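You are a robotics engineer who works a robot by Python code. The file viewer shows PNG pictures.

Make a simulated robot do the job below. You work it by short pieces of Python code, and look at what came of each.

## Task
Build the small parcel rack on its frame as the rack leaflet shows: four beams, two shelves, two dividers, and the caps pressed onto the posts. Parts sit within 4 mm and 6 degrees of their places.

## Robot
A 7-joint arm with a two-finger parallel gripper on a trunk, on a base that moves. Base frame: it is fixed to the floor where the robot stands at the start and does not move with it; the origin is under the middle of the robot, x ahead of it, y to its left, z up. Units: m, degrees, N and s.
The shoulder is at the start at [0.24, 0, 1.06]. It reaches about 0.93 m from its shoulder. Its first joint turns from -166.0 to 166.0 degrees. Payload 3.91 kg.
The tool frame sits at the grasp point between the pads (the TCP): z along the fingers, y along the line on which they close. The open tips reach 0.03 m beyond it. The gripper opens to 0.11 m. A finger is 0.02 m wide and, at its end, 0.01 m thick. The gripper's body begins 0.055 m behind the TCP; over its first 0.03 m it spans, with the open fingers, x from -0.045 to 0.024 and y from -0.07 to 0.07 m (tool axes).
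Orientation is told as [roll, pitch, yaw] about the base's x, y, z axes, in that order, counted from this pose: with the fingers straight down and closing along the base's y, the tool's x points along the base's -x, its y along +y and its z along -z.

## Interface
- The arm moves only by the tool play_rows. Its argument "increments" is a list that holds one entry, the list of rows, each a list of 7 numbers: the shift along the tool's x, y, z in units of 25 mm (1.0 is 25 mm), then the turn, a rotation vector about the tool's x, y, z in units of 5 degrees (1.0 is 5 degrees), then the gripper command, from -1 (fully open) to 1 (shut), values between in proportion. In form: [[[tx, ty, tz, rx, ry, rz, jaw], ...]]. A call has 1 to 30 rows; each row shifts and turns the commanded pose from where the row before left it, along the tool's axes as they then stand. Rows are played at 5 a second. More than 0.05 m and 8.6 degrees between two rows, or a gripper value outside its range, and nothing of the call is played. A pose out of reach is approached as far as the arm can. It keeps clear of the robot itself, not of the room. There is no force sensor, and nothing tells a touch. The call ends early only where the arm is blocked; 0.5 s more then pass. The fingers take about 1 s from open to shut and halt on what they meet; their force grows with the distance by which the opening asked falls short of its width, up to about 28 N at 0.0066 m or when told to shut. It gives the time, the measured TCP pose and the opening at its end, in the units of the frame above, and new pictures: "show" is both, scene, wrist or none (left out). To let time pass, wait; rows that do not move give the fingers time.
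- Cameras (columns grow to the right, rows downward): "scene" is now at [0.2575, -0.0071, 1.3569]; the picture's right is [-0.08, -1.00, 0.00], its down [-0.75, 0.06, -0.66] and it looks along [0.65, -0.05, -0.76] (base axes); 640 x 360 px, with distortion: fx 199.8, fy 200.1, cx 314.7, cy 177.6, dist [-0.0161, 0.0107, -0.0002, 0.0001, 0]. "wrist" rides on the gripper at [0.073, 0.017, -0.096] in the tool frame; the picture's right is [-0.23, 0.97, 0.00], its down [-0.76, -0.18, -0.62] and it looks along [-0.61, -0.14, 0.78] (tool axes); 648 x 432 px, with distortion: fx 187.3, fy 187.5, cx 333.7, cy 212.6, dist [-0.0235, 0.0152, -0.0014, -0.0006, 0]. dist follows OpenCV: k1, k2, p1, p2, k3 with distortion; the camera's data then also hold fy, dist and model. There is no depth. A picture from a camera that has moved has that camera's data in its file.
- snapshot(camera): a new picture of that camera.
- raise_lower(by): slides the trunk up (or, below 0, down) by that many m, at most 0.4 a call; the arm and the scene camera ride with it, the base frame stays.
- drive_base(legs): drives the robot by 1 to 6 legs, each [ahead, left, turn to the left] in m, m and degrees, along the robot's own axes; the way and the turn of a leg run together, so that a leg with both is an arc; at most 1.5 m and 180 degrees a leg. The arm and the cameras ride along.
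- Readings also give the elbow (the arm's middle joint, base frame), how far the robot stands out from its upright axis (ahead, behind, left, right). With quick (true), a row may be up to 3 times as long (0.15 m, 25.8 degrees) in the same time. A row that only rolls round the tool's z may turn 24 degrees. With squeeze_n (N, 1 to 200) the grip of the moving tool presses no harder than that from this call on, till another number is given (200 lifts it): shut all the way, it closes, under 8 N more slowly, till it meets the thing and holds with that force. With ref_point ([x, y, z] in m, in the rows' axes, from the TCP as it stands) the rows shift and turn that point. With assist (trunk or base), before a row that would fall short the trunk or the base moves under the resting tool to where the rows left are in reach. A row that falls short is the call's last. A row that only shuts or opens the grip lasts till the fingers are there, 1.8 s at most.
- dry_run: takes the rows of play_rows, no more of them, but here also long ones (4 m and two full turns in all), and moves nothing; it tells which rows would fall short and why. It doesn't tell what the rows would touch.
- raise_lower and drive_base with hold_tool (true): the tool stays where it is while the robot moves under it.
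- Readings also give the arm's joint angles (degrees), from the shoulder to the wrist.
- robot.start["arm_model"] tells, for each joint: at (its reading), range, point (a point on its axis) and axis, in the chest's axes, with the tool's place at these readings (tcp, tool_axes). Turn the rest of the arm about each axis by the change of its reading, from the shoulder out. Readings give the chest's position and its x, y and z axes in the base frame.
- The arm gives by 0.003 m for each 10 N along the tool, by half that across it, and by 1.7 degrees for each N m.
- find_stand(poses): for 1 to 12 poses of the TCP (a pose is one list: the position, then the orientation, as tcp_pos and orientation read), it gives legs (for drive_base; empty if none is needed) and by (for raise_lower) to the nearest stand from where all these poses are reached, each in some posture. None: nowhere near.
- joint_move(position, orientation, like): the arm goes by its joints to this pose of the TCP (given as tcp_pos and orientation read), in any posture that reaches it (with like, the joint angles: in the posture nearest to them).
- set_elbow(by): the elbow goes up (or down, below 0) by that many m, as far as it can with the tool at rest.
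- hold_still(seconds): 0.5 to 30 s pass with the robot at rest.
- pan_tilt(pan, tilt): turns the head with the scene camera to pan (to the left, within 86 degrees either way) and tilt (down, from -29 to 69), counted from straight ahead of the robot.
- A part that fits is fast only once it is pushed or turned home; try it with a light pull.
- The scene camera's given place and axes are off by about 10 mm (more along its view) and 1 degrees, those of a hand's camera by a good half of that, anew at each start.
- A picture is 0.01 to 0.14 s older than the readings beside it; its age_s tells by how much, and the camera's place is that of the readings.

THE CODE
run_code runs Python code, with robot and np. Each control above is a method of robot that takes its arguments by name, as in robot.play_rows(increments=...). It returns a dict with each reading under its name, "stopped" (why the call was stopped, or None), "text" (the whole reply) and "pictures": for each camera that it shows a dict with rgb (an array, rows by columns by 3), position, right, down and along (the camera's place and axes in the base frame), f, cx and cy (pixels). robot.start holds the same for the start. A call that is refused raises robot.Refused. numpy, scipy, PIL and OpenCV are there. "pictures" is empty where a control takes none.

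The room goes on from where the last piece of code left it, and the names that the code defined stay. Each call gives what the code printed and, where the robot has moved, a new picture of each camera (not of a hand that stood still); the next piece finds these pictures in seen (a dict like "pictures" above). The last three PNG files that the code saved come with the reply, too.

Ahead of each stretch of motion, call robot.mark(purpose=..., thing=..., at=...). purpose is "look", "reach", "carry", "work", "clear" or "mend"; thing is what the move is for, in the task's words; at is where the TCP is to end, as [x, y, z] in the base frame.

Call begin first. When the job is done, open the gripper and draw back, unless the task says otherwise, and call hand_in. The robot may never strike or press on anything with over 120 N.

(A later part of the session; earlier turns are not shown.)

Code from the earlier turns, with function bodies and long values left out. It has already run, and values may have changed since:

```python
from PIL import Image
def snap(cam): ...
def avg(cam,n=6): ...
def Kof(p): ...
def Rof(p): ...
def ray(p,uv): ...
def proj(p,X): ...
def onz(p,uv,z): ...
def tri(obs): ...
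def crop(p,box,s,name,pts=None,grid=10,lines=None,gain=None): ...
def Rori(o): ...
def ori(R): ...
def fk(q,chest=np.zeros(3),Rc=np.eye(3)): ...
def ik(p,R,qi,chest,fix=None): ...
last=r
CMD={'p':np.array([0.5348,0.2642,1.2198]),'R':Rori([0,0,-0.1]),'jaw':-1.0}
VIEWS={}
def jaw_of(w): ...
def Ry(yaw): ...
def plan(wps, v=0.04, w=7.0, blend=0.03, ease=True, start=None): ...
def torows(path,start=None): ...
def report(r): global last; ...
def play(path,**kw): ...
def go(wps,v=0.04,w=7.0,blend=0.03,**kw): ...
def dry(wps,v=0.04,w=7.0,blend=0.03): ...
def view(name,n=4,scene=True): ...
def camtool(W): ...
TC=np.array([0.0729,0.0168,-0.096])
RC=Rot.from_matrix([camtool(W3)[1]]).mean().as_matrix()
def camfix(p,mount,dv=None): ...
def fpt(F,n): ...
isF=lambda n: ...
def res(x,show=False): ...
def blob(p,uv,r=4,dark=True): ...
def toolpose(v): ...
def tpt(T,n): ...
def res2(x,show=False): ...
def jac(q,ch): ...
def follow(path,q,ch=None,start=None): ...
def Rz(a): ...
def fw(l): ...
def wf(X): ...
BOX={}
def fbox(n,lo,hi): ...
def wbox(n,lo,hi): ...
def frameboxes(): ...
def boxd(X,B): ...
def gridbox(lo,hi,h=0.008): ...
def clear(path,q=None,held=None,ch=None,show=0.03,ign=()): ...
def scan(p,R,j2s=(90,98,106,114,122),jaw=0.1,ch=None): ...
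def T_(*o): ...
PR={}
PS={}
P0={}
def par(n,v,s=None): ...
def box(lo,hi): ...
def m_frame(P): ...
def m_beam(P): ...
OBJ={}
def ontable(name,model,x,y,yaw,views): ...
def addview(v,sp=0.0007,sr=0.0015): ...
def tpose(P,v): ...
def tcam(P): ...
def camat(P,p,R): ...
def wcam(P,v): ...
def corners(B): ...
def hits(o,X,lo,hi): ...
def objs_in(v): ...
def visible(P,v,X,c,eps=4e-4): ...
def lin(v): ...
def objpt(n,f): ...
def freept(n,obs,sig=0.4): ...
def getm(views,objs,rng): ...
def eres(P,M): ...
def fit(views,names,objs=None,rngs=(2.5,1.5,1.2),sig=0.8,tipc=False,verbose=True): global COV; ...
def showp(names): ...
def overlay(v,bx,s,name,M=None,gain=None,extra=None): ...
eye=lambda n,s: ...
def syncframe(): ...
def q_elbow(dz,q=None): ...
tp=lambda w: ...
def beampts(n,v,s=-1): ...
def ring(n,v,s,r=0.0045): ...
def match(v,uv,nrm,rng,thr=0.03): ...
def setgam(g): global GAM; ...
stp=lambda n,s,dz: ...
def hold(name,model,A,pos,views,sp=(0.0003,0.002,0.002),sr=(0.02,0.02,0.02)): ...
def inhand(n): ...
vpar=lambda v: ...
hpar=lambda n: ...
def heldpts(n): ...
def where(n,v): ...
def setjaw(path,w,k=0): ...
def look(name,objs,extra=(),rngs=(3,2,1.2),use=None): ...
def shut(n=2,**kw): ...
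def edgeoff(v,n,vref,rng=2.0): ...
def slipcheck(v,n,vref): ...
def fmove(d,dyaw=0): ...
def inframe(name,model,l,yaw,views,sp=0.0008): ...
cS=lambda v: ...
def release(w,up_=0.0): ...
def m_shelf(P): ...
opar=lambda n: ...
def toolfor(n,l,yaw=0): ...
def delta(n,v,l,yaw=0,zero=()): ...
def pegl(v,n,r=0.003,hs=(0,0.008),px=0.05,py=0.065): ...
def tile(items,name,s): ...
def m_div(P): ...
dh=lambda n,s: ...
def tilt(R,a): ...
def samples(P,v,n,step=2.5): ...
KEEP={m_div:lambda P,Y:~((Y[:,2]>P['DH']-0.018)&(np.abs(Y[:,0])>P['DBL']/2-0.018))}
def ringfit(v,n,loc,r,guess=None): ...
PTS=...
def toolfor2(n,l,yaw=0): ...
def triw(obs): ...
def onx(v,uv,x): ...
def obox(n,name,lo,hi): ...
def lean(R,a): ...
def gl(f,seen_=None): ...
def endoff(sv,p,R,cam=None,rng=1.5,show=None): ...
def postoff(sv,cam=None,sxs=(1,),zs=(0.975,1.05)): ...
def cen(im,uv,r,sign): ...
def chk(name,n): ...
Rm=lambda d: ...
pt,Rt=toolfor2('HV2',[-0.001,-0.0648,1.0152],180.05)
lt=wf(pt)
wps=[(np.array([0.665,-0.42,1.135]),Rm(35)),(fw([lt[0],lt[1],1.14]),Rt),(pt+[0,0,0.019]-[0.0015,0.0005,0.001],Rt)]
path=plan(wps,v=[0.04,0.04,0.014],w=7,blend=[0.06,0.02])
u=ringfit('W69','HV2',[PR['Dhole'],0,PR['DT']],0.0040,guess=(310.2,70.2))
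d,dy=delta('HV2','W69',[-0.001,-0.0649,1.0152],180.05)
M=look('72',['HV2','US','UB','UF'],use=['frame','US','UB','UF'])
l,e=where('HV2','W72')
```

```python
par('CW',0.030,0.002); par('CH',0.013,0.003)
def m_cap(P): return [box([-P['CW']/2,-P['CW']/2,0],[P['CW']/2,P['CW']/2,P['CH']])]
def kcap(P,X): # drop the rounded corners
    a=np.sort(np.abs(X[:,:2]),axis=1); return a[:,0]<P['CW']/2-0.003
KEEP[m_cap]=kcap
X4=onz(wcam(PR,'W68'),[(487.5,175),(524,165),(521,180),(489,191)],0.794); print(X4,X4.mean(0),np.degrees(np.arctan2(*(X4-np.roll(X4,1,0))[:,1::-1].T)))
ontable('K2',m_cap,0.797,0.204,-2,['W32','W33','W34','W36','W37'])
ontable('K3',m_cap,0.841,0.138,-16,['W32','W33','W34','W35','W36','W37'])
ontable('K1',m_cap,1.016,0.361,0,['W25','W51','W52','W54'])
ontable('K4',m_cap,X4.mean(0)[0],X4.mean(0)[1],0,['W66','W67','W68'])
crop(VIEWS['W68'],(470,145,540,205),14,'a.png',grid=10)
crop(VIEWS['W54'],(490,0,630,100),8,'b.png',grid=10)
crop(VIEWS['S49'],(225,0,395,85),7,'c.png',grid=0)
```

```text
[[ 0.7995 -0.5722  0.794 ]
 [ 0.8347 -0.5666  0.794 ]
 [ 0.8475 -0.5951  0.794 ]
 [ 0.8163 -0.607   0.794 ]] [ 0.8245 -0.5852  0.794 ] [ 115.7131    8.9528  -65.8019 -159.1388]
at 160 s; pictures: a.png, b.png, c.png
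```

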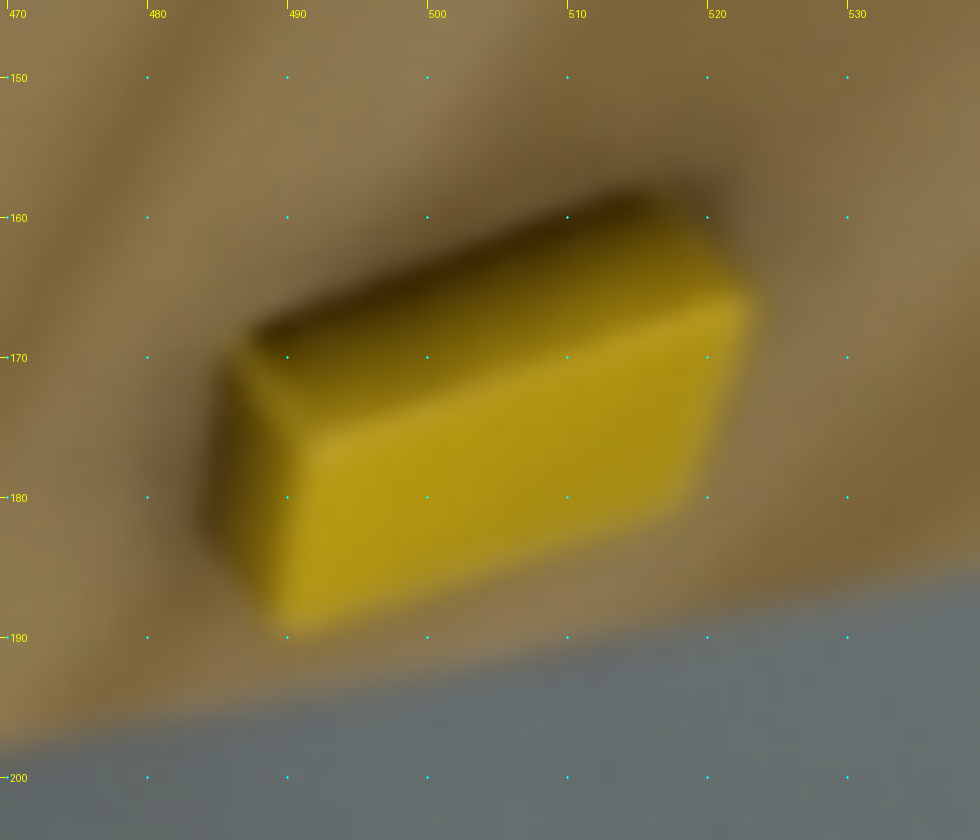

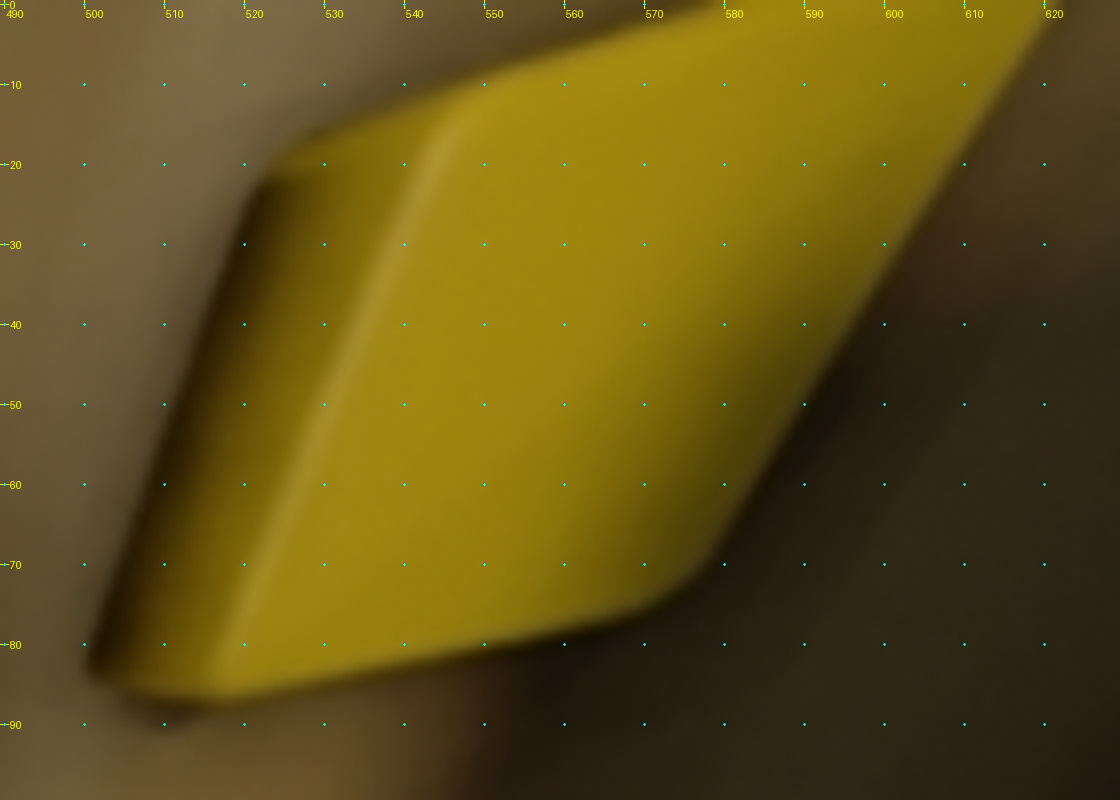

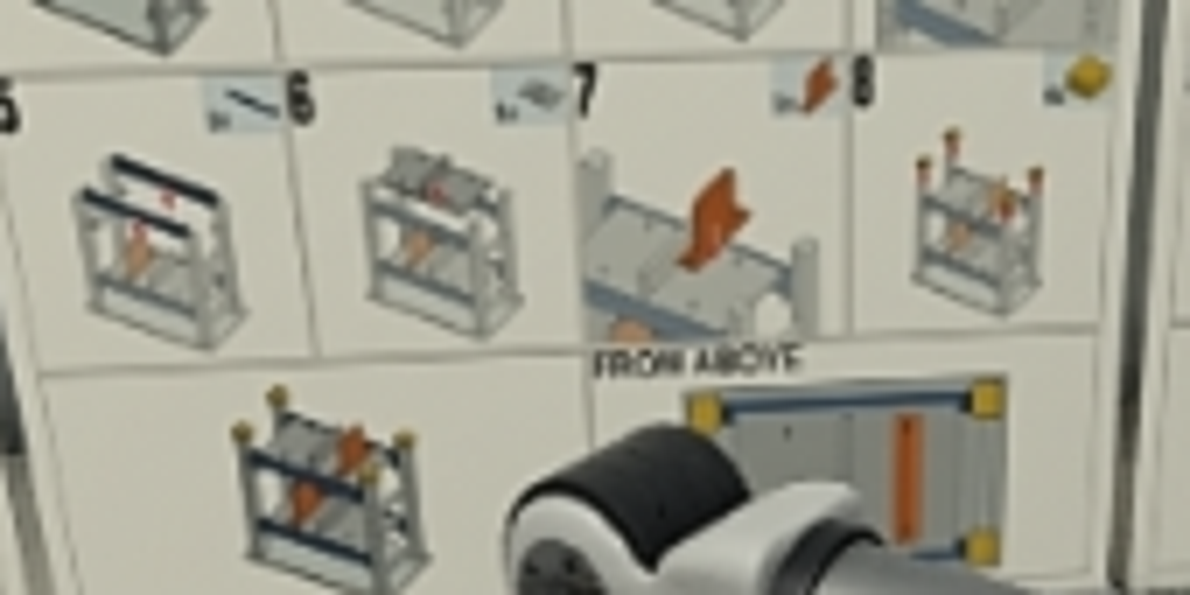

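```python
X4=onz(wcam(PR,'W68'),[(490.5,175.5),(524,165.5),(518,181.5),(488.5,191)],0.794); print(X4.mean(0),np.degrees(np.arctan2(*(X4-np.roll(X4,1,0))[:,1::-1].T)))
ontable('K4',m_cap,X4.mean(0)[0],X4.mean(0)[1],15,['W66','W67','W68'])
vs=sorted({v for k in ('K1','K2','K3','K4') for v in OBJ[k]['views']})
PT_=PTS[:]; PTS.clear()
nm=['CW','CH']+sum([opar(k) for k in ('K1','K2','K3','K4')],[])
M=fit(vs,nm,objs=['K1','K2','K3','K4'],rngs=(5,4,3,2,1.5)); showp(nm)
PTS.extend(PT_)
ims=[]
for v,bx in (('W33',(370,30,510,200)),('W54',(490,0,630,170)),('W68',(440,90,580,260))):
    overlay(v,bx,3.4,'t.png',M); ims.append(np.array(Image.open('t.png')))
Image.fromarray(np.hstack(ims)).save('t.png')
```

```text
[ 0.825  -0.5865  0.794 ] [ 110.0998   11.994   -71.1775 -162.1225]
W25/K1 n35 rms0.43; W32/K2 n62 rms0.27; W32/K3 n37 rms0.25; W33/K2 n110 rms0.39; W33/K3 n63 rms0.41; W34/K2 n76 rms0.28; W34/K3 n59 rms0.32; W35/K3 n50 rms0.27; W36/K2 n109 rms0.38; W36/K3 n52 rms0.32; W37/K2 n115 rms0.53; W37/K3 n54 rms0.39; W51/K1 n44 rms0.32; W52/K1 n81 rms0.56; W54/K1 n72 rms0.35; W66/K4 n40 rms0.19; W67/K4 n40 rms0.32; W68/K4 n43 rms0.17;
pts []
CW=31.39(0.05) CH=12.82(0.05) K1x=1018.31(0.06) K1y=361.07(0.35) K1yaw=-3.73(0.34) K2x=796.31(0.05) K2y=203.54(0.05) K2yaw=-3.88(0.24) K3x=841.18(0.09) K3y=137.32(0.09) K3yaw=-17.26(0.46) K4x=825.26(0.21) K4y=-586.12(0.23) K4yaw=18.75(1.31)
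at 160 s; pictures: t.png
```

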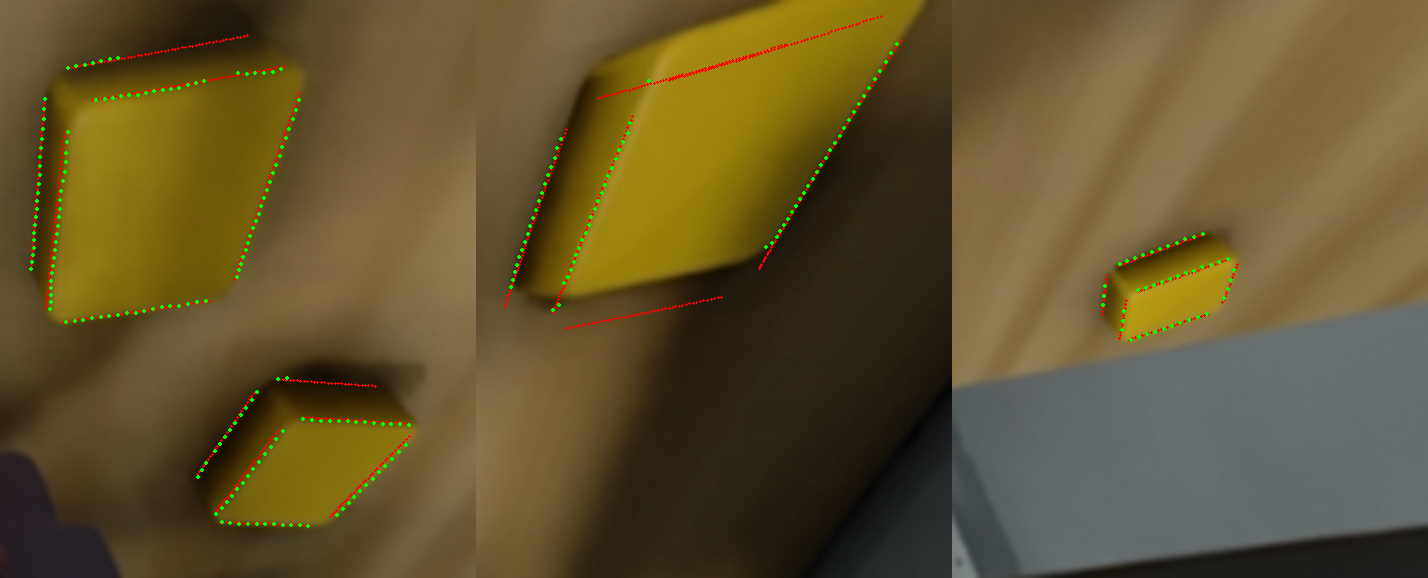

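```python
PR['K1y']=0.3665; P0['K1y']=0.3665; PT_=PTS[:]; PTS.clear()
M=fit(vs,nm,objs=['K1','K2','K3','K4'],rngs=(4,3,2,1.5),verbose=False); showp(nm); PTS.extend(PT_)
fbox('divU',[-0.041,-0.068,1.015],[0.039,-0.062,1.079]); inframe('UV',m_div,[-0.0008,-0.0651,1.0155],180.1,[])
CH=np.array([0.2446,0,1.1454])
def capgrip(k,quart,tl,dx=0.0,gap=0.0012):
    # tool pose gripping cap k: lowest fingertip corner 'gap' above the bench, overlap centred on the cap
    R=tilt(Ry(np.degrees(PR[k+'yaw'])+90*quart),tl); c=np.array([PR[k+'x'],PR[k+'y'],PR['ztab']])
    X=gridbox([-.01,0,0.0],[.01,0,.03],0.001)@R.T; z=-X[:,2].min()+gap; m=X[:,2]+z<PR['CH']; ce=X[m].mean(0)
    ax=np.array([R[0,0],R[1,0],0]); ax/=np.linalg.norm(ax)
    return np.array([c[0]-ce[0],c[1]-ce[1],c[2]+z])+dx*ax,R
def capplace(p,R,k,sx,sy,quart):
    c=np.array([PR[k+'x'],PR[k+'y'],PR['ztab']]); dR=Rz(PR['fyaw']+np.radians(90*quart)-np.radians(ori(R)[2]) if abs(ori(R)[0])<1 else 0)
    return fw([sx*PR['b'],sy*PR['a'],1.044])+dR@(p-c),dR@R
def scan2(p,R,j2s,jaw,seeds=None,show=0.03,ign=()):
    for j2 in j2s:
        for sd in (seeds or [np.array(last['joint angles'])]):
            q,e=ik(np.array(p),R,np.array(sd,float),CH,(1,j2))
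            if e<1 and abs(q[1]-j2)<1: clear([(np.array(p),R,jaw)],q,show=show,ign=ign); break
        else: print('   j2',j2,'none')
p,R=capgrip('K4',-1,-24); print('K4',p,ori(R)); scan2(p,R,(76,84),jaw_of(0.05))
for qd in (-1,0):
    pp,RR=capplace(p,R,'K4',1,-1,qd); print('K4->BR',pp,ori(RR)); scan2(pp,RR,(100,),jaw_of(0.031),ign=('postBR',))
for k in ('K3','K2'):
    for tl in (0,-12,-22):
        p,R=capgrip(k,-1,tl); print(k,tl,p,ori(R)); scan2(p,R,(100,108),jaw_of(0.05),seeds=[[15,105,-120,108,-85,75,-5]])
```

```text
CW=31.30(0.04) CH=12.88(0.05) K1x=1018.57(0.06) K1y=365.86(0.05) K1yaw=-3.45(0.23) K2x=796.27(0.05) K2y=203.56(0.05) K2yaw=-3.93(0.24) K3x=841.13(0.09) K3y=137.33(0.09) K3yaw=-17.25(0.47) K4x=825.20(0.21) K4y=-586.08(0.23) K4yaw=18.79(1.30)
K4 [ 0.8224 -0.5778  0.8137] [  0.     -24.     -71.2131]
1 rows; q end [  72.   76.  -88.   47. -120.   66. -128.] elbow [ 0.4856 -0.3218  1.0594] limit margins [92. 48. 59. 45. 44. 49. 44.]
    []
1 rows; q end [  71.   84. -107.   47. -104.   59. -124.] elbow [ 0.4926 -0.3266  1.0977] limit margins [93. 40. 40. 45. 60. 56. 48.]
    []
K4->BR [ 0.784  -0.2311  1.0767] [  0.     -24.     -97.0845]
1 rows; q end [ 73. 100. -80. 106. -96. 112. -52.] elbow [ 0.4836 -0.3268  1.214 ] limit margins [ 91.  24.  67.  41.  68.   3. 120.]
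    []
K4->BR [ 0.7742 -0.2387  1.0767] [ -0.     -24.      -7.0845]
1 rows; q end [  94.  100.  -77.  118.  -88.   76. -146.] elbow [ 0.356  -0.3546  1.2155] limit margins [70. 24. 70. 29. 76. 39. 26.]
    []
K3 0 [0.8411 0.1373 0.8122] [   0.        0.     -107.2518]
1 rows; q end [  27.  100. -119.   97.  -82.   60.   -8.] elbow [ 0.6773 -0.1343  1.1911] limit margins [137.  24.  28.  50.  82.  55. 164.]
    [('fore', 'postBL', -41, 0), ('fore', 'beamUB', 2, 0), ('fore', 'shelfU', 10, 0), ('fore', 'upbrBL', 18, 0), ('body', 'postBL', 24, 0), ('wrist', 'postBL', 25, 0), ('fore', 'braceL', 30, 0)]
1 rows; q end [  21.  108. -129.   97.  -72.   51.  -10.] elbow [ 0.6798 -0.1017  1.2356] limit margins [143.  16.  18.  50.  92.  64. 162.]
    [('fore', 'postBL', -33, 0), ('fore', 'beamUB', 14, 0), ('body', 'postBL', 24, 0), ('wrist', 'postBL', 25, 0), ('fore', 'shelfU', 25, 0), ('fore', 'upbrBL', 28, 0)]
K3 -12 [0.8425 0.1416 0.8137] [   0.      -12.     -107.2518]
1 rows; q end [  19.  100. -121.   90.  -80.   72.   -7.] elbow [ 0.6924 -0.0886  1.1901] limit margins [145.  24.  26.  57.  84.  43. 165.]
    [('fore', 'postBL', -21, 0), ('fore', 'beamUB', 25, 0)]
1 rows; q end [  13.  108. -132.   90.  -69.   62.  -10.] elbow [ 0.6911 -0.0534  1.2341] limit margins [151.  16.  15.  57.  95.  53. 162.]
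    [('fore', 'postBL', -2, 0)]
K3 -22 [0.8435 0.1451 0.8138] [   0.      -22.     -107.2518]
1 rows; q end [  12.  100. -124.   84.  -77.   79.   -7.] elbow [ 0.7009 -0.0452  1.1883] limit margins [152.  24.  23.  63.  87.  36. 165.]
    [('fore', 'postBL', -4, 0)]
1 rows; q end [   5.  108. -138.   84.  -64.   69.  -11.] elbow [ 0.6958 -0.0049  1.2317] limit margins [159.  16.   9.  63. 100.  46. 161.]
    [('fore', 'postBL', 21, 0)]
K2 0 [0.7963 0.2036 0.8122] [  0.       0.     -93.9293]
1 rows; q end [  20.  100. -118.  101.  -85.   61.   -9.] elbow [ 0.6904 -0.0953  1.1915] limit margins [144.  24.  29.  46.  79.  54. 163.]
    [('fore', 'postBL', 12, 0), ('fore', 'postFL', 18, 0)]
1 rows; q end [  15.  108. -127.  101.  -76.   51.  -11.] elbow [ 0.6889 -0.0635  1.2363] limit margins [149.  16.  20.  46.  88.  64. 161.]
    [('fore', 'postBL', 25, 0), ('fore', 'postFL', 28, 0)]
K2 -12 [0.7966 0.2081 0.8137] [  0.     -12.     -93.9293]
1 rows; q end [  13.  100. -120.   96.  -83.   72.   -7.] elbow [ 0.7    -0.0491  1.1907] limit margins [151.  24.  27.  51.  81.  43. 165.]
    [('fore', 'postFL', 24, 0)]
1 rows; q end [   7.  108. -130.   96.  -74.   62.   -9.] elbow [ 0.6946 -0.0159  1.2351] limit margins [157.  16.  17.  51.  90.  53. 163.]
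    []
K2 -22 [0.7968 0.2116 0.8138] [  0.     -22.     -93.9293]
1 rows; q end [   6.  100. -123.   90.  -81.   80.   -7.] elbow [ 0.7036 -0.0064  1.1892] limit margins [158.  24.  24.  57.  83.  35. 165.]
    []
1 rows; q end [  -1.  108. -135.   90.  -70.   70.  -10.] elbow [0.6942 0.0301 1.2331] limit margins [163.  16.  12.  57.  94.  45. 162.]
    []
at 160 s; pictures: none, as the robot has not moved
```

```python
sd=[[15,105,-120,108,-85,75,-5]]
for qd,tl in ((-1,-32),(-1,-40),(0,-30),(0,-40)):
    p,R=capgrip('K3',qd,tl); print('K3',tl,p,ori(R)); scan2(p,R,(96,100,104),jaw_of(0.05),seeds=sd+[[15,105,-120,108,-85,75,-95]])
BOX['table']=(np.array([0.85,0,0.731]),np.array([0.3,0.7,0.05]),np.eye(3))
for tl in (52,57):
    p,R=capgrip('K1',-2,tl); print('K1',tl,p,ori(R)); scan2(p,R,(84,90,96,102),jaw_of(0.05),seeds=[[-5,95,-120,60,-70,20,90],[-5,95,-120,60,-150,40,120],[-5,95,-120,60,-20,40,30]])
```

```text
K3 -32 [0.8444 0.148  0.813 ] [   0.      -32.     -107.2518]
1 rows; q end [   7.   96. -124.   76.  -79.   91.   -8.] elbow [ 0.7056 -0.0135  1.1635] limit margins [157.  28.  23.  71.  85.  24. 164.]
    [('fore', 'postBL', 3, 0)]
1 rows; q end [   4.  100. -131.   76.  -73.   86.   -9.] elbow [0.704  0.0034 1.1853] limit margins [160.  24.  16.  71.  91.  29. 163.]
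    [('fore', 'postBL', 17, 0)]
1 rows; q end [  -0.  104. -139.   76.  -65.   81.  -11.] elbow [0.7001 0.0252 1.2068] limit margins [164.  20.   8.  71.  99.  34. 161.]
    []
K3 -40 [0.845  0.1497 0.8116] [  -0.      -40.     -107.2518]
1 rows; q end [   0.   96. -130.   70.  -75.   95.  -10.] elbow [0.705  0.0266 1.1605] limit margins [164.  28.  17.  68.  89.  20. 162.]
    [('fore', 'postBL', 20, 0)]
1 rows; q end [  -4.  100. -139.   70.  -67.   90.  -12.] elbow [0.7013 0.0476 1.1819] limit margins [160.  24.   8.  68.  97.  25. 160.]
    []
1 rows; q end [  -8.  103. -147.   70.  -60.   85.  -14.] elbow [0.6955 0.0695 1.1986] limit margins [156.  21.  -0.  68. 104.  30. 158.]
    []
K3 -30 [0.831  0.1405 0.8132] [  0.     -30.     -17.2518]
1 rows; q end [  28.   96. -119.  114. -127.   72.  -64.] elbow [ 0.6772 -0.1404  1.1662] limit margins [136.  28.  28.  33.  37.  43. 108.]
    [('fore', 'postFL', -28, 0), ('fore', 'shelfU', -7, 0), ('fore', 'beamUF', -5, 0), ('fore', 'upbrFL', 6, 0), ('body', 'postBL', 15, 0), ('fore', 'braceL', 15, 0), ('elbow', 'divU', 17, 0), ('fing', 'base', 22, 0), ('body', 'braceL', 22, 0), ('fore', 'ribU', 25, 0), ('fore', 'divU', 26, 0), ('fing', 'postBL', 28, 0)]
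1 rows; q end [  25.  100. -122.  114. -125.   68.  -61.] elbow [ 0.6805 -0.1267  1.1895] limit margins [139.  24.  25.  33.  39.  47. 111.]
    [('fore', 'postFL', -27, 0), ('fore', 'beamUF', 1, 0), ('fore', 'shelfU', 3, 0), ('fore', 'upbrFL', 14, 0), ('body', 'postBL', 15, 0), ('fore', 'braceL', 21, 0), ('fing', 'base', 22, 0), ('body', 'braceL', 22, 0), ('fing', 'postBL', 28, 0)]
1 rows; q end [  23.  104. -126.  114. -123.   64.  -58.] elbow [ 0.6824 -0.1103  1.2126] limit margins [141.  20.  21.  33.  41.  51. 114.]
    [('fore', 'postFL', -25, 0), ('fore', 'beamUF', 8, 0), ('fore', 'shelfU', 13, 0), ('body', 'postBL', 15, 0), ('fore', 'upbrFL', 21, 0), ('fing', 'base', 22, 0), ('body', 'braceL', 22, 0), ('fore', 'braceL', 26, 0), ('fing', 'postBL', 28, 0)]
K3 -40 [0.8287 0.1412 0.8116] [  0.     -40.     -17.2518]
1 rows; q end [  25.   96. -123.  117. -138.   78.  -55.] elbow [ 0.684  -0.1236  1.1641] limit margins [139.  28.  24.  30.  26.  37. 117.]
    [('fore', 'postFL', -47, 0), ('fore', 'beamUF', -22, 0), ('fore', 'shelfU', -12, 0), ('fore', 'upbrFL', -6, 0), ('fore', 'braceL', 4, 0), ('elbow', 'divU', 16, 0), ('body', 'postBL', 17, 0), ('fing', 'base', 22, 0), ('body', 'braceL', 23, 0), ('fore', 'ribU', 25, 0), ('fing', 'postBL', 28, 0)]
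1 rows; q end [  22.  100. -126.  117. -136.   74.  -51.] elbow [ 0.6874 -0.1074  1.1874] limit margins [142.  24.  21.  30.  28.  41. 121.]
    [('fore', 'postFL', -46, 0), ('fore', 'beamUF', -12, 0), ('fore', 'shelfU', -2, 0), ('fore', 'upbrFL', 2, 0), ('fore', 'braceL', 11, 0), ('body', 'postBL', 17, 0), ('fing', 'base', 22, 0), ('body', 'braceL', 23, 0), ('fing', 'postBL', 28, 0)]
1 rows; q end [  19.  104. -130.  117. -134.   71.  -47.] elbow [ 0.6892 -0.0884  1.2105] limit margins [145.  20.  17.  30.  30.  44. 125.]
    [('fore', 'postFL', -46, 0), ('fore', 'beamUF', -2, 0), ('fore', 'shelfU', 8, 0), ('fore', 'upbrFL', 11, 0), ('fore', 'braceL', 17, 0), ('body', 'postBL', 17, 0), ('fing', 'base', 22, 0), ('body', 'braceL', 23, 0), ('fing', 'postBL', 28, 0)]
K1 52 [1.003  0.3668 0.8086] [  0.      52.     176.5507]
1 rows; q end [  -9.   84. -117.   60. -141.   60.  102.] elbow [0.6914 0.0873 1.0917] limit margins [155.  40.  30.  58.  23.  55.  70.]
    [('elbow', 'postFL', -34, 0), ('upper', 'postFL', -19, 0), ('fore', 'postFL', -16, 0), ('cam', 'box1', -12, 0), ('fing', 'table', 1, 0), ('cam', 'rail', 9, 0), ('elbow', 'beamUF', 12, 0), ('cam', 'pigeon', 12, 0), ('body', 'box1', 17, 0), ('elbow', 'shelfU', 19, 0), ('cam', 'btn1', 22, 0), ('body', 'table', 26, 0), ('upper', 'beamUF', 27, 0)]
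1 rows; q end [ -13.   90. -130.   60. -131.   55.  108.] elbow [0.689  0.108  1.1229] limit margins [151.  34.  17.  58.  33.  60.  64.]
    [('cam', 'box1', -12, 0), ('elbow', 'postFL', 0, 0), ('fing', 'table', 1, 0), ('cam', 'rail', 9, 0), ('cam', 'pigeon', 12, 0), ('upper', 'postFL', 15, 0), ('body', 'box1', 17, 0), ('fore', 'postFL', 18, 0), ('cam', 'btn1', 22, 0), ('body', 'table', 26, 0)]
1 rows; q end [ -20.   96. -145.   60. -120.   48.  115.] elbow [0.6779 0.1402 1.1542] limit margins [144.  28.   2.  58.  44.  67.  57.]
    [('cam', 'box1', -12, 0), ('fing', 'table', 1, 0), ('cam', 'rail', 9, 0), ('cam', 'pigeon', 12, 0), ('body', 'box1', 17, 0), ('cam', 'btn1', 22, 0), ('body', 'table', 26, 0)]
   j2 102 none
K1 57 [1.0024 0.3668 0.807 ] [  0.      57.     176.5507]
1 rows; q end [ -10.   84. -120.   61. -146.   62.  108.] elbow [0.6901 0.0914 1.0901] limit margins [154.  40.  27.  59.  18.  53.  64.]
    [('elbow', 'postFL', -35, 0), ('upper', 'postFL', -20, 0), ('fore', 'postFL', -15, 0), ('cam', 'box1', -1, 0), ('fing', 'table', 1, 0), ('elbow', 'beamUF', 11, 0), ('body', 'table', 18, 0), ('elbow', 'shelfU', 19, 0), ('cam', 'rail', 20, 0), ('cam', 'pigeon', 21, 0), ('cam', 'btn1', 23, 0), ('body', 'box1', 23, 0), ('upper', 'beamUF', 26, 0), ('elbow', 'upbrFL', 30, 0)]
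1 rows; q end [ -14.   90. -133.   61. -137.   57.  115.] elbow [0.6868 0.1146 1.1214] limit margins [150.  34.  14.  59.  27.  58.  57.]
    [('cam', 'box1', -1, 0), ('fing', 'table', 1, 0), ('elbow', 'postFL', 1, 0), ('upper', 'postFL', 15, 0), ('body', 'table', 18, 0), ('fore', 'postFL', 20, 0), ('cam', 'rail', 20, 0), ('cam', 'pigeon', 21, 0), ('cam', 'btn1', 23, 0), ('body', 'box1', 23, 0)]
1 rows; q end [ -21.   95. -147.   61. -127.   51.  122.] elbow [0.6758 0.1453 1.1489] limit margins [143.  29.  -0.  59.  37.  64.  50.]
    [('cam', 'box1', -1, 0), ('fing', 'table', 1, 0), ('body', 'table', 18, 0), ('cam', 'rail', 20, 0), ('cam', 'pigeon', 21, 0), ('cam', 'btn1', 23, 0), ('body', 'box1', 23, 0)]
   j2 102 none
at 160 s; pictures: none, as the robot has not moved
```

```python
CHs=CH.copy()
for dy in (0.18,0.28):
    CH=CHs+[0,dy,0]; print('=========',dy)
    p,R=capgrip('K1',-2,60); print('K1',p,ori(R)); scan2(p,R,(92,98),jaw_of(0.05),seeds=[[5,95,-120,80,-130,50,100]],ign=('table',))
    for sx,qd in ((1,-2),(-1,-3)):
        c=np.array([PR['K1x'],PR['K1y'],PR['ztab']]); dR=Rz(PR['fyaw']+np.radians(90*(qd+2))-PR['K1yaw']); pp=fw([sx*PR['b'],PR['a'],1.044])+dR@(p-c); RR=dR@R
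        print('  place',sx,pp,ori(RR)); scan2(pp,RR,(100,),jaw_of(0.031),seeds=[[60,100,-90,130,-130,50,100],[60,100,-90,130,-100,100,160],[60,100,-90,130,-60,100,120]],ign=('postBL' if sx>0 else 'postFL',))
    for k,tl in (('K3',-15),('K3',-24),('K2',0),('K2',-12)):
        p,R=capgrip(k,-1,tl); print(k,tl); scan2(p,R,(100,),jaw_of(0.05),seeds=[[35,100,-110,108,-85,75,-25]],ign=('table',))
CH=CHs.copy()
```

```text
========= 0.18
K1 [1.0022 0.3669 0.8059] [  0.      60.     176.5507]
1 rows; q end [  13.   92. -130.   87. -159.   60.  121.] elbow [0.7018 0.1243 1.1354] limit margins [151.  32.  17.  60.   5.  55.  51.]
    [('cam', 'box1', 6, 0), ('elbow', 'postFL', 19, 0), ('cam', 'btn1', 23, 0), ('cam', 'pigeon', 26, 0), ('cam', 'rail', 27, 0), ('body', 'box1', 27, 0)]
1 rows; q end [   7.   98. -139.   87. -155.   57.  130.] elbow [0.7048 0.1574 1.1691] limit margins [157.  26.   8.  60.   9.  58.  42.]
    [('cam', 'box1', 6, 0), ('cam', 'btn1', 23, 0), ('cam', 'pigeon', 26, 0), ('cam', 'rail', 27, 0), ('body', 'box1', 27, 0)]
  place 1 [0.8036 0.0592 1.0689] [  0.      60.     172.9155]
1 rows; q end [  91.  100.  -88.  142. -141.   59.   79.] elbow [ 0.3744 -0.1748  1.209 ] limit margins [73. 24. 59.  5. 23. 56. 93.]
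    [('body', 'postFL', 22, 0), ('wrist', 'postFL', 26, 0)]
  place -1 [0.6831 0.0907 1.0689] [ 0.     60.     82.9155]
   j2 100 none
K3 -15
1 rows; q end [  41.  100. -120.   97.  -88.   74.  -19.] elbow [ 0.6362 -0.0291  1.1906] limit margins [123.  24.  27.  50.  76.  41. 153.]
    [('fore', 'postBL', 6, 0), ('fore', 'postFL', 20, 0)]
K3 -24
1 rows; q end [  35.  100. -122.   93.  -88.   80.  -17.] elbow [0.6559 0.0013 1.1893] limit margins [129.  24.  25.  54.  76.  35. 155.]
    [('fore', 'postBL', 21, 0), ('fore', 'postFL', 25, 0)]
K2 0
1 rows; q end [  46.  100. -117.  110.  -90.   61.  -25.] elbow [ 0.6147 -0.056   1.1919] limit margins [118.  24.  30.  37.  74.  54. 147.]
    [('fore', 'postFL', -6, 0)]
K2 -12
1 rows; q end [  39.  100. -118.  108.  -93.   72.  -18.] elbow [ 0.6411 -0.0219  1.1916] limit margins [125.  24.  29.  39.  71.  43. 154.]
    [('fore', 'postFL', 11, 0)]
========= 0.28
K1 [1.0022 0.3669 0.8059] [  0.      60.     176.5507]
   j2 92 none
   j2 98 none
  place 1 [0.8036 0.0592 1.0689] [  0.      60.     172.9155]
1 rows; q end [ 102.  100.  -90.  134. -134.   43.   65.] elbow [ 0.3025 -0.0737  1.2082] limit margins [ 62.  24.  57.  13.  30.  72. 107.]
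    [('body', 'postFL', 22, 0), ('wrist', 'postFL', 26, 0)]
  place -1 [0.6831 0.0907 1.0689] [ 0.     60.     82.9155]
   j2 100 none
K3 -15
1 rows; q end [  51.  100. -120.   95.  -90.   72.  -30.] elbow [0.5945 0.0224 1.1905] limit margins [113.  24.  27.  52.  74.  43. 142.]
    [('fore', 'postFL', 10, 0), ('fore', 'postBL', 29, 0)]
K3 -24
1 rows; q end [  45.  100. -122.   93.  -92.   79.  -26.] elbow [0.6169 0.0461 1.1893] limit margins [119.  24.  25.  54.  72.  36. 146.]
    [('fore', 'postFL', 21, 0)]
K2 0
1 rows; q end [  58.  100. -118.  109.  -89.   61.  -38.] elbow [ 0.5597 -0.007   1.1919] limit margins [106.  24.  29.  38.  75.  54. 134.]
    [('fore', 'postFL', -4, 0)]
K2 -12
1 rows; q end [  52.  100. -118.  109.  -96.   71.  -29.] elbow [0.5882 0.0167 1.1916] limit margins [112.  24.  29.  38.  68.  44. 143.]
    [('fore', 'postFL', 16, 0)]
at 160 s; pictures: none, as the robot has not moved
```

```python
def boxlines(lo,hi):
    C=np.array([[a,b,c] for a in(lo[0],hi[0]) for b in(lo[1],hi[1]) for c in(lo[2],hi[2])]); return [C[[i,j]] for i in range(8) for j in range(i) if bin(i^j).count('1')==1]
print(TC,RC)
def handlines(v,camh=0.0125,camd=0.024):
    p,R=tpose(PR,'W'+v); c=cS('S'+v); L=[]
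    tc=TC+RC@np.array([PR['mx'],PR['my'],PR['mz']])*0
    L+=[tc+e@RC.T for e in boxlines([-camh,-camh,-camd],[camh,camh,0])]
    L+=boxlines([-0.045,-0.053,-0.085],[0.024,0.053,-0.055])
    return [proj(c,p+e@R.T) for e in L]
crop(VIEWS['S55'],(265,90,375,185),10,'a.png',grid=10,lines=handlines('55'))
crop(VIEWS['S62'],(285,85,365,170),11,'b.png',grid=10,lines=handlines('62'))
crop(VIEWS['S45'],(265,60,355,145),11,'c.png',grid=10,lines=handlines('45'))
```

```text
[ 0.0729  0.0168 -0.096 ] [[-0.2268 -0.7619 -0.6067]
 [ 0.9739 -0.1774 -0.1414]
 [ 0.0001 -0.6229  0.7823]]
at 160 s; pictures: a.png, b.png, c.png
```

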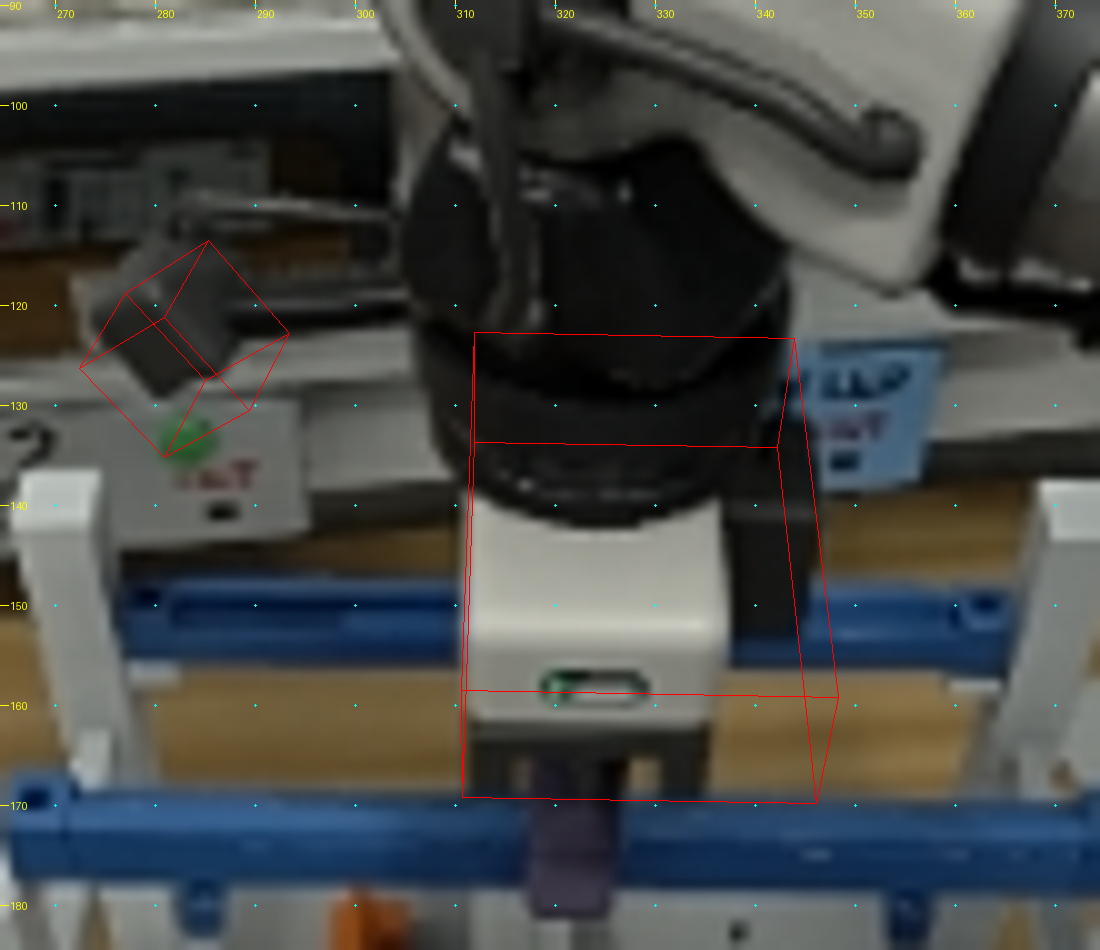

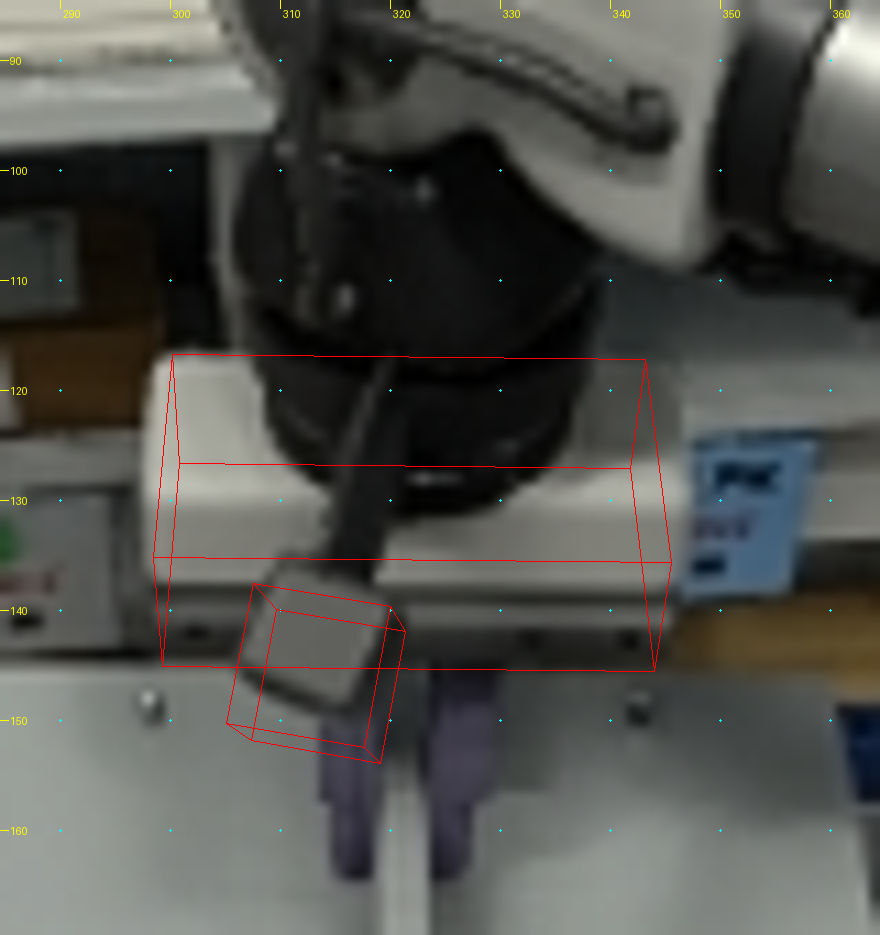

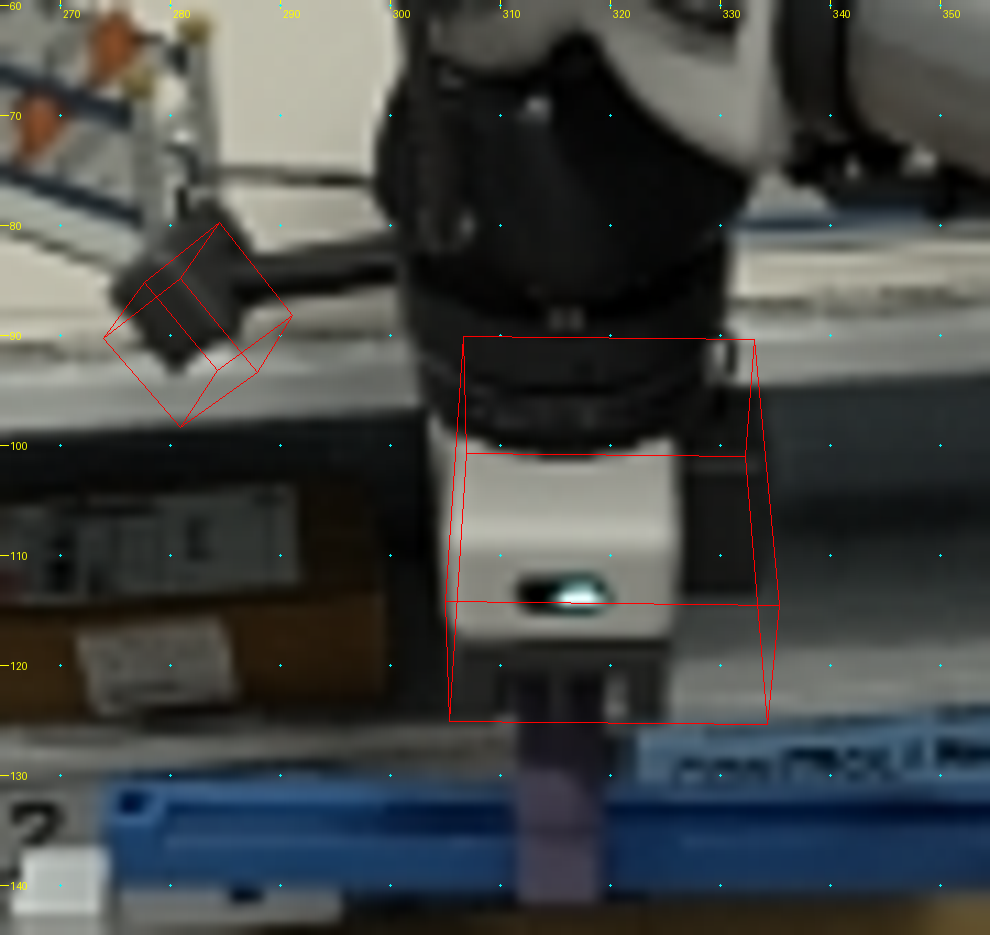

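```python
HC=np.vstack([TC+gridbox([-.0135,-.0135,-.027],[.0135,.0135,0],0.005)@RC.T,gridbox([0.03,0.0,-0.122],[0.075,0.025,-0.102],0.006)])
HB=np.vstack([gridbox([-0.025,-0.056,-0.105],[0.025,0.056,-0.055]),gridbox([-0.046,-0.022,-0.105],[-0.024,0.022,-0.061])])
del BOX['table']; BOX['table']=(np.array([0.82,-0.05,0.731]),np.array([0.24,0.6,0.05]),np.eye(3))
G4,R4=capgrip('K4',-1,-24)
robot.mark(purpose='clear',thing='upper divider',at=(CMD['p']+[0,0,0.055]).round(4).tolist())
release(0.03,up_=0.0058)
wps=[(CMD['p']+[0,0,0.052],None),(fw([0.0,-0.25,1.125]),tilt(Ry(-28),-19)),(G4+[-0.025,0.05,0.14],tilt(Ry(-64),-23)),(G4+[-0.002,0.008,0.036],R4)]
path=plan(wps,v=[0.022,0.04,0.04,0.025],w=7.5,blend=[0.012,0.06,0.05])
qe=clear(path,show=0.035); clear(plan([(G4,R4)],v=0.015,start=dict(p=path[-1][0],R=R4,jaw=jaw_of(0.05))),qe,show=0.03)
print(robot.dry_run(increments=[torows(path+[(G4,R4,path[-1][2])])])['text'])
M=look('73',['UV','US','UB','UF'],use=['frame','US','UB','UF'])
M=fit(['W73'],['UVx','UVy','UVz','UVyaw'],objs=['UV']); showp(['UVx','UVy','UVz','UVyaw'])
```

```text
t 160.9 tcp [0.7234, -0.1468, 1.0725] [0.0, -18.1, -6.8] grip 0.0301 err mm [2.9 0.4 0.9] deg [ 0.14 -0.16  0.1 ] stopped None
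   q [92.2, 104.7, -74.8, 130.5, -82.5, 79.4, -131.7] elbow [0.3636, -0.3458, 1.2425] chest [0.2444, -0.001, 1.1435]
20 rows; q end [  74.   84.  -99.   54. -109.   65. -123.] elbow [ 0.4741 -0.3352  1.1046] limit margins [61. 17. 48. 17. 55. 30. 32.]
    [('fing', 'divU', 12, 0), ('fing', 'ribU', 35, 0)]
4 rows; q end [  72.   81. -100.   47. -110.   61. -125.] elbow [ 0.4889 -0.3259  1.084 ] limit margins [90. 40. 47. 45. 54. 51. 47.]
    [('fing', 'table', 1, 3)]
every row is in reach
W73/frame n243 rms0.64; W73/UB n54 rms0.58; W73/UF n72 rms0.49; W73/US n242 rms0.32;
pts []
W73dx=-0.24(0.05) W73rx=0.12(0.03) W73dy=0.43(0.05) W73ry=0.03(0.04) W73dz=-0.28(0.05) W73rz=0.05(0.02)
tool in frame mm [  -1.9  -64.7 1072.1] ori [  0.11 -18.06  -6.74] minus cmd [1.6 0.5 0.5]
W73/UV n232 rms0.21;
pts []
UVx=-0.54(0.31) UVy=-64.63(0.04) UVz=1015.10(0.30) UVyaw=180.14(0.07)
at 161 s; pictures: scene, wrist
```

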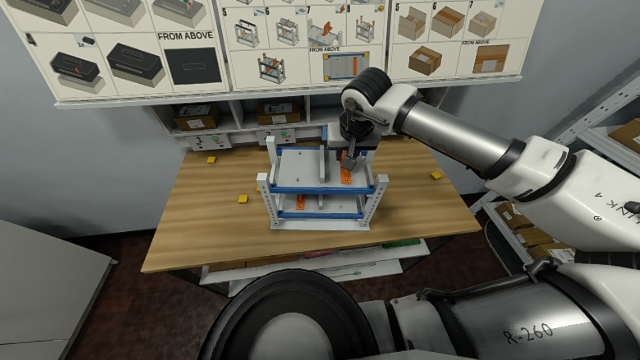

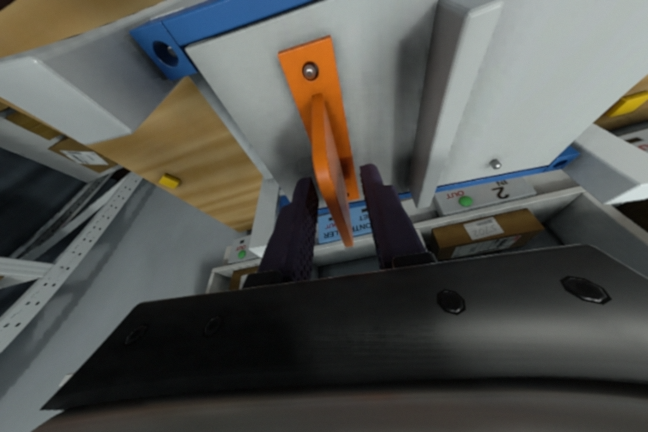

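```python
dense=plan(wps[:2],v=0.006,blend=0.012); clear(dense,show=0.02)
play(path[:2])
robot.mark(purpose='reach',thing='cap',at=G4.round(4).tolist())
play(setjaw(path[2:],0.052,k=7))
M=look('74',['K4'],extra=opar('K4'),use=['K4'],rngs=(6,4,2,1.2))
overlay('W74',(240,80,440,260),5,'a.png',M)
```

```text
40 rows; q end [ 105.  105.  -73.  113.  -82.   85. -140.] elbow [ 0.2906 -0.343   1.2465] limit margins [59. 17. 72. 16. 82. 30. 32.]
    [('fing', 'divU', 12, 0)]
t 161.8 tcp [0.7226, -0.1474, 1.1056] [0.0, -18.1, -6.8] grip 0.0301 err mm [ 2.1 -0.2  0.4] deg [ 0.14 -0.16  0.1 ] stopped None
   q [92.3, 106.2, -71.3, 128.7, -78.9, 81.4, -132.9] elbow [0.3601, -0.3439, 1.2608] chest [0.2441, -0.0006, 1.1512]
t 165.7 tcp [0.8231, -0.5704, 0.8502] [0.0, -24.1, -71.1] grip 0.0524 err mm [ 2.7 -0.6  0.5] deg [-0.09 -0.03  0.11] stopped None
   q [73.9, 84.4, -100.5, 53.3, -108.9, 64.0, -122.4] elbow [0.4768, -0.3343, 1.1094] chest [0.244, -0.0005, 1.1512]
W74/K4 n66 rms0.25;
pts []
W74dx=0.00(0.70) W74rx=-0.01(0.09) W74dy=0.00(0.70) W74ry=0.00(0.09) W74dz=0.48(0.48) W74rz=-0.00(0.09) K4x=826.14(0.72) K4y=-588.10(0.83) K4yaw=19.08(0.72)
tool in frame mm [ 149.3 -472.9  851. ] ori [ -0.03 -24.11 -71.12] minus cmd [ 1.5 -0.6  1.3]
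at 166 s; pictures: scene, wrist, a.png
```

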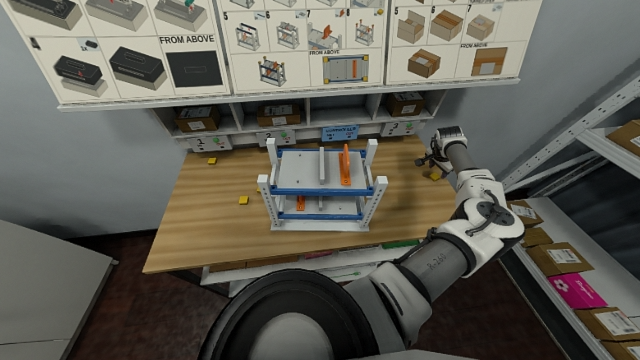

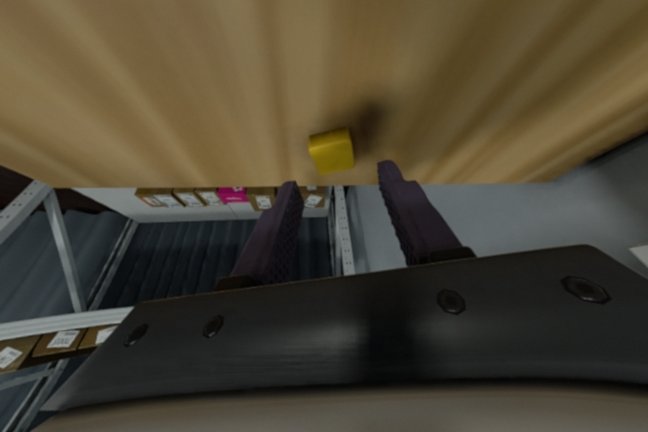

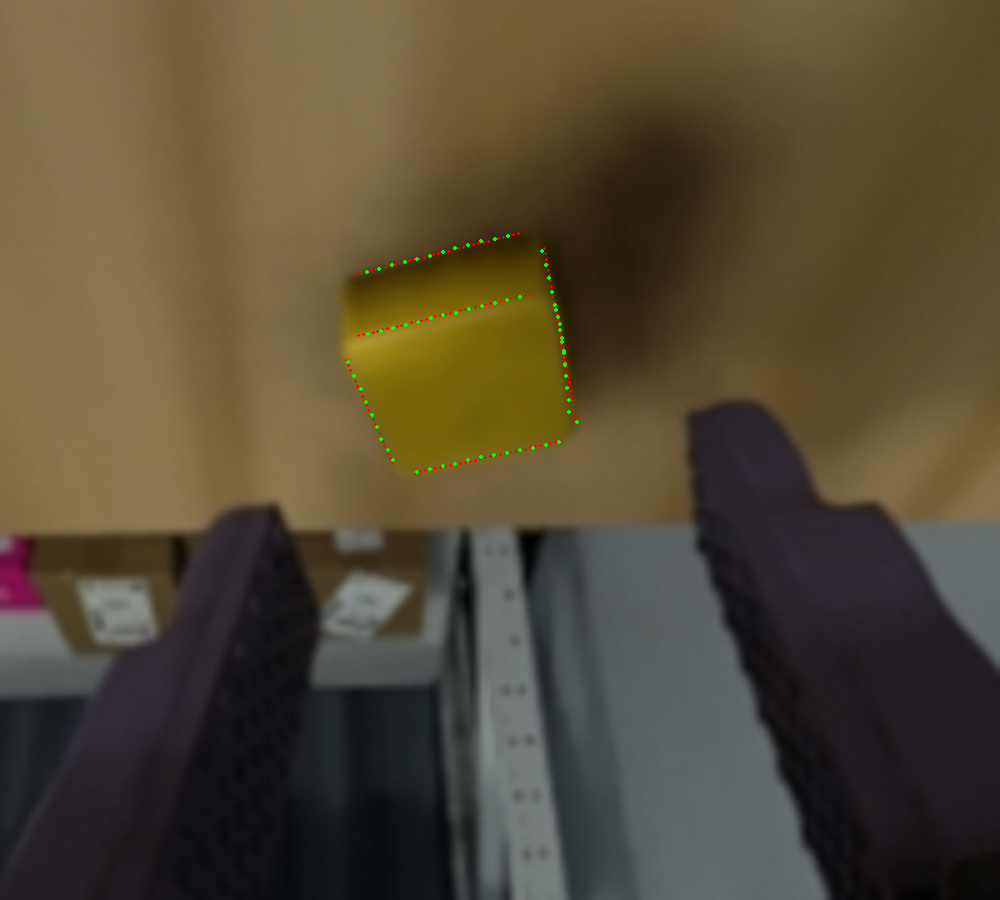

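```python
CH=np.array(last['chest position'])
G4,R4=capgrip('K4',-1,-24,gap=0.0008); print(G4)
go([(G4-[0.0014,-0.0004,0.0013],R4)],v=0.012)
M=look('75',['K4'],extra=opar('K4'),use=['K4']); p75,R75=tpose(PR,'W75'); pk,Rk=OBJ['K4']['pose'](PR,'W75'); print('cap in tool',R75.T@(pk-p75),'true - wanted',p75-G4)
overlay('W75',(260,110,420,270),6,'a.png',M)
```

```text
[ 0.8233 -0.5798  0.8133]
t 167.2 tcp [0.8228, -0.5794, 0.812] [0.0, -24.2, -71.1] grip 0.0524 err mm [ 0.9  0.  -0. ] deg [-0.19 -0.07 -0.18] stopped None
   q [70.8, 80.9, -101.2, 45.7, -108.9, 60.1, -125.7] elbow [0.4915, -0.3213, 1.0839] chest [0.2439, -0.0005, 1.1512]
W75/K4 n52 rms0.25;
pts []
W75dx=0.00(0.70) W75rx=0.01(0.08) W75dy=0.00(0.70) W75ry=0.01(0.09) W75dz=-0.12(0.37) W75rz=-0.00(0.09) K4x=826.60(0.72) K4y=-586.65(0.85) K4yaw=19.20(0.73)
tool in frame mm [ 151.4 -482.   812.6] ori [ -0.05 -24.18 -71.02] minus cmd [ 1.  -0.3  0.6]
cap in tool [0.0058 0.0013 0.032 ] true - wanted [-0.0004  0.0001 -0.0007]
at 167 s; pictures: scene, wrist, a.png
```

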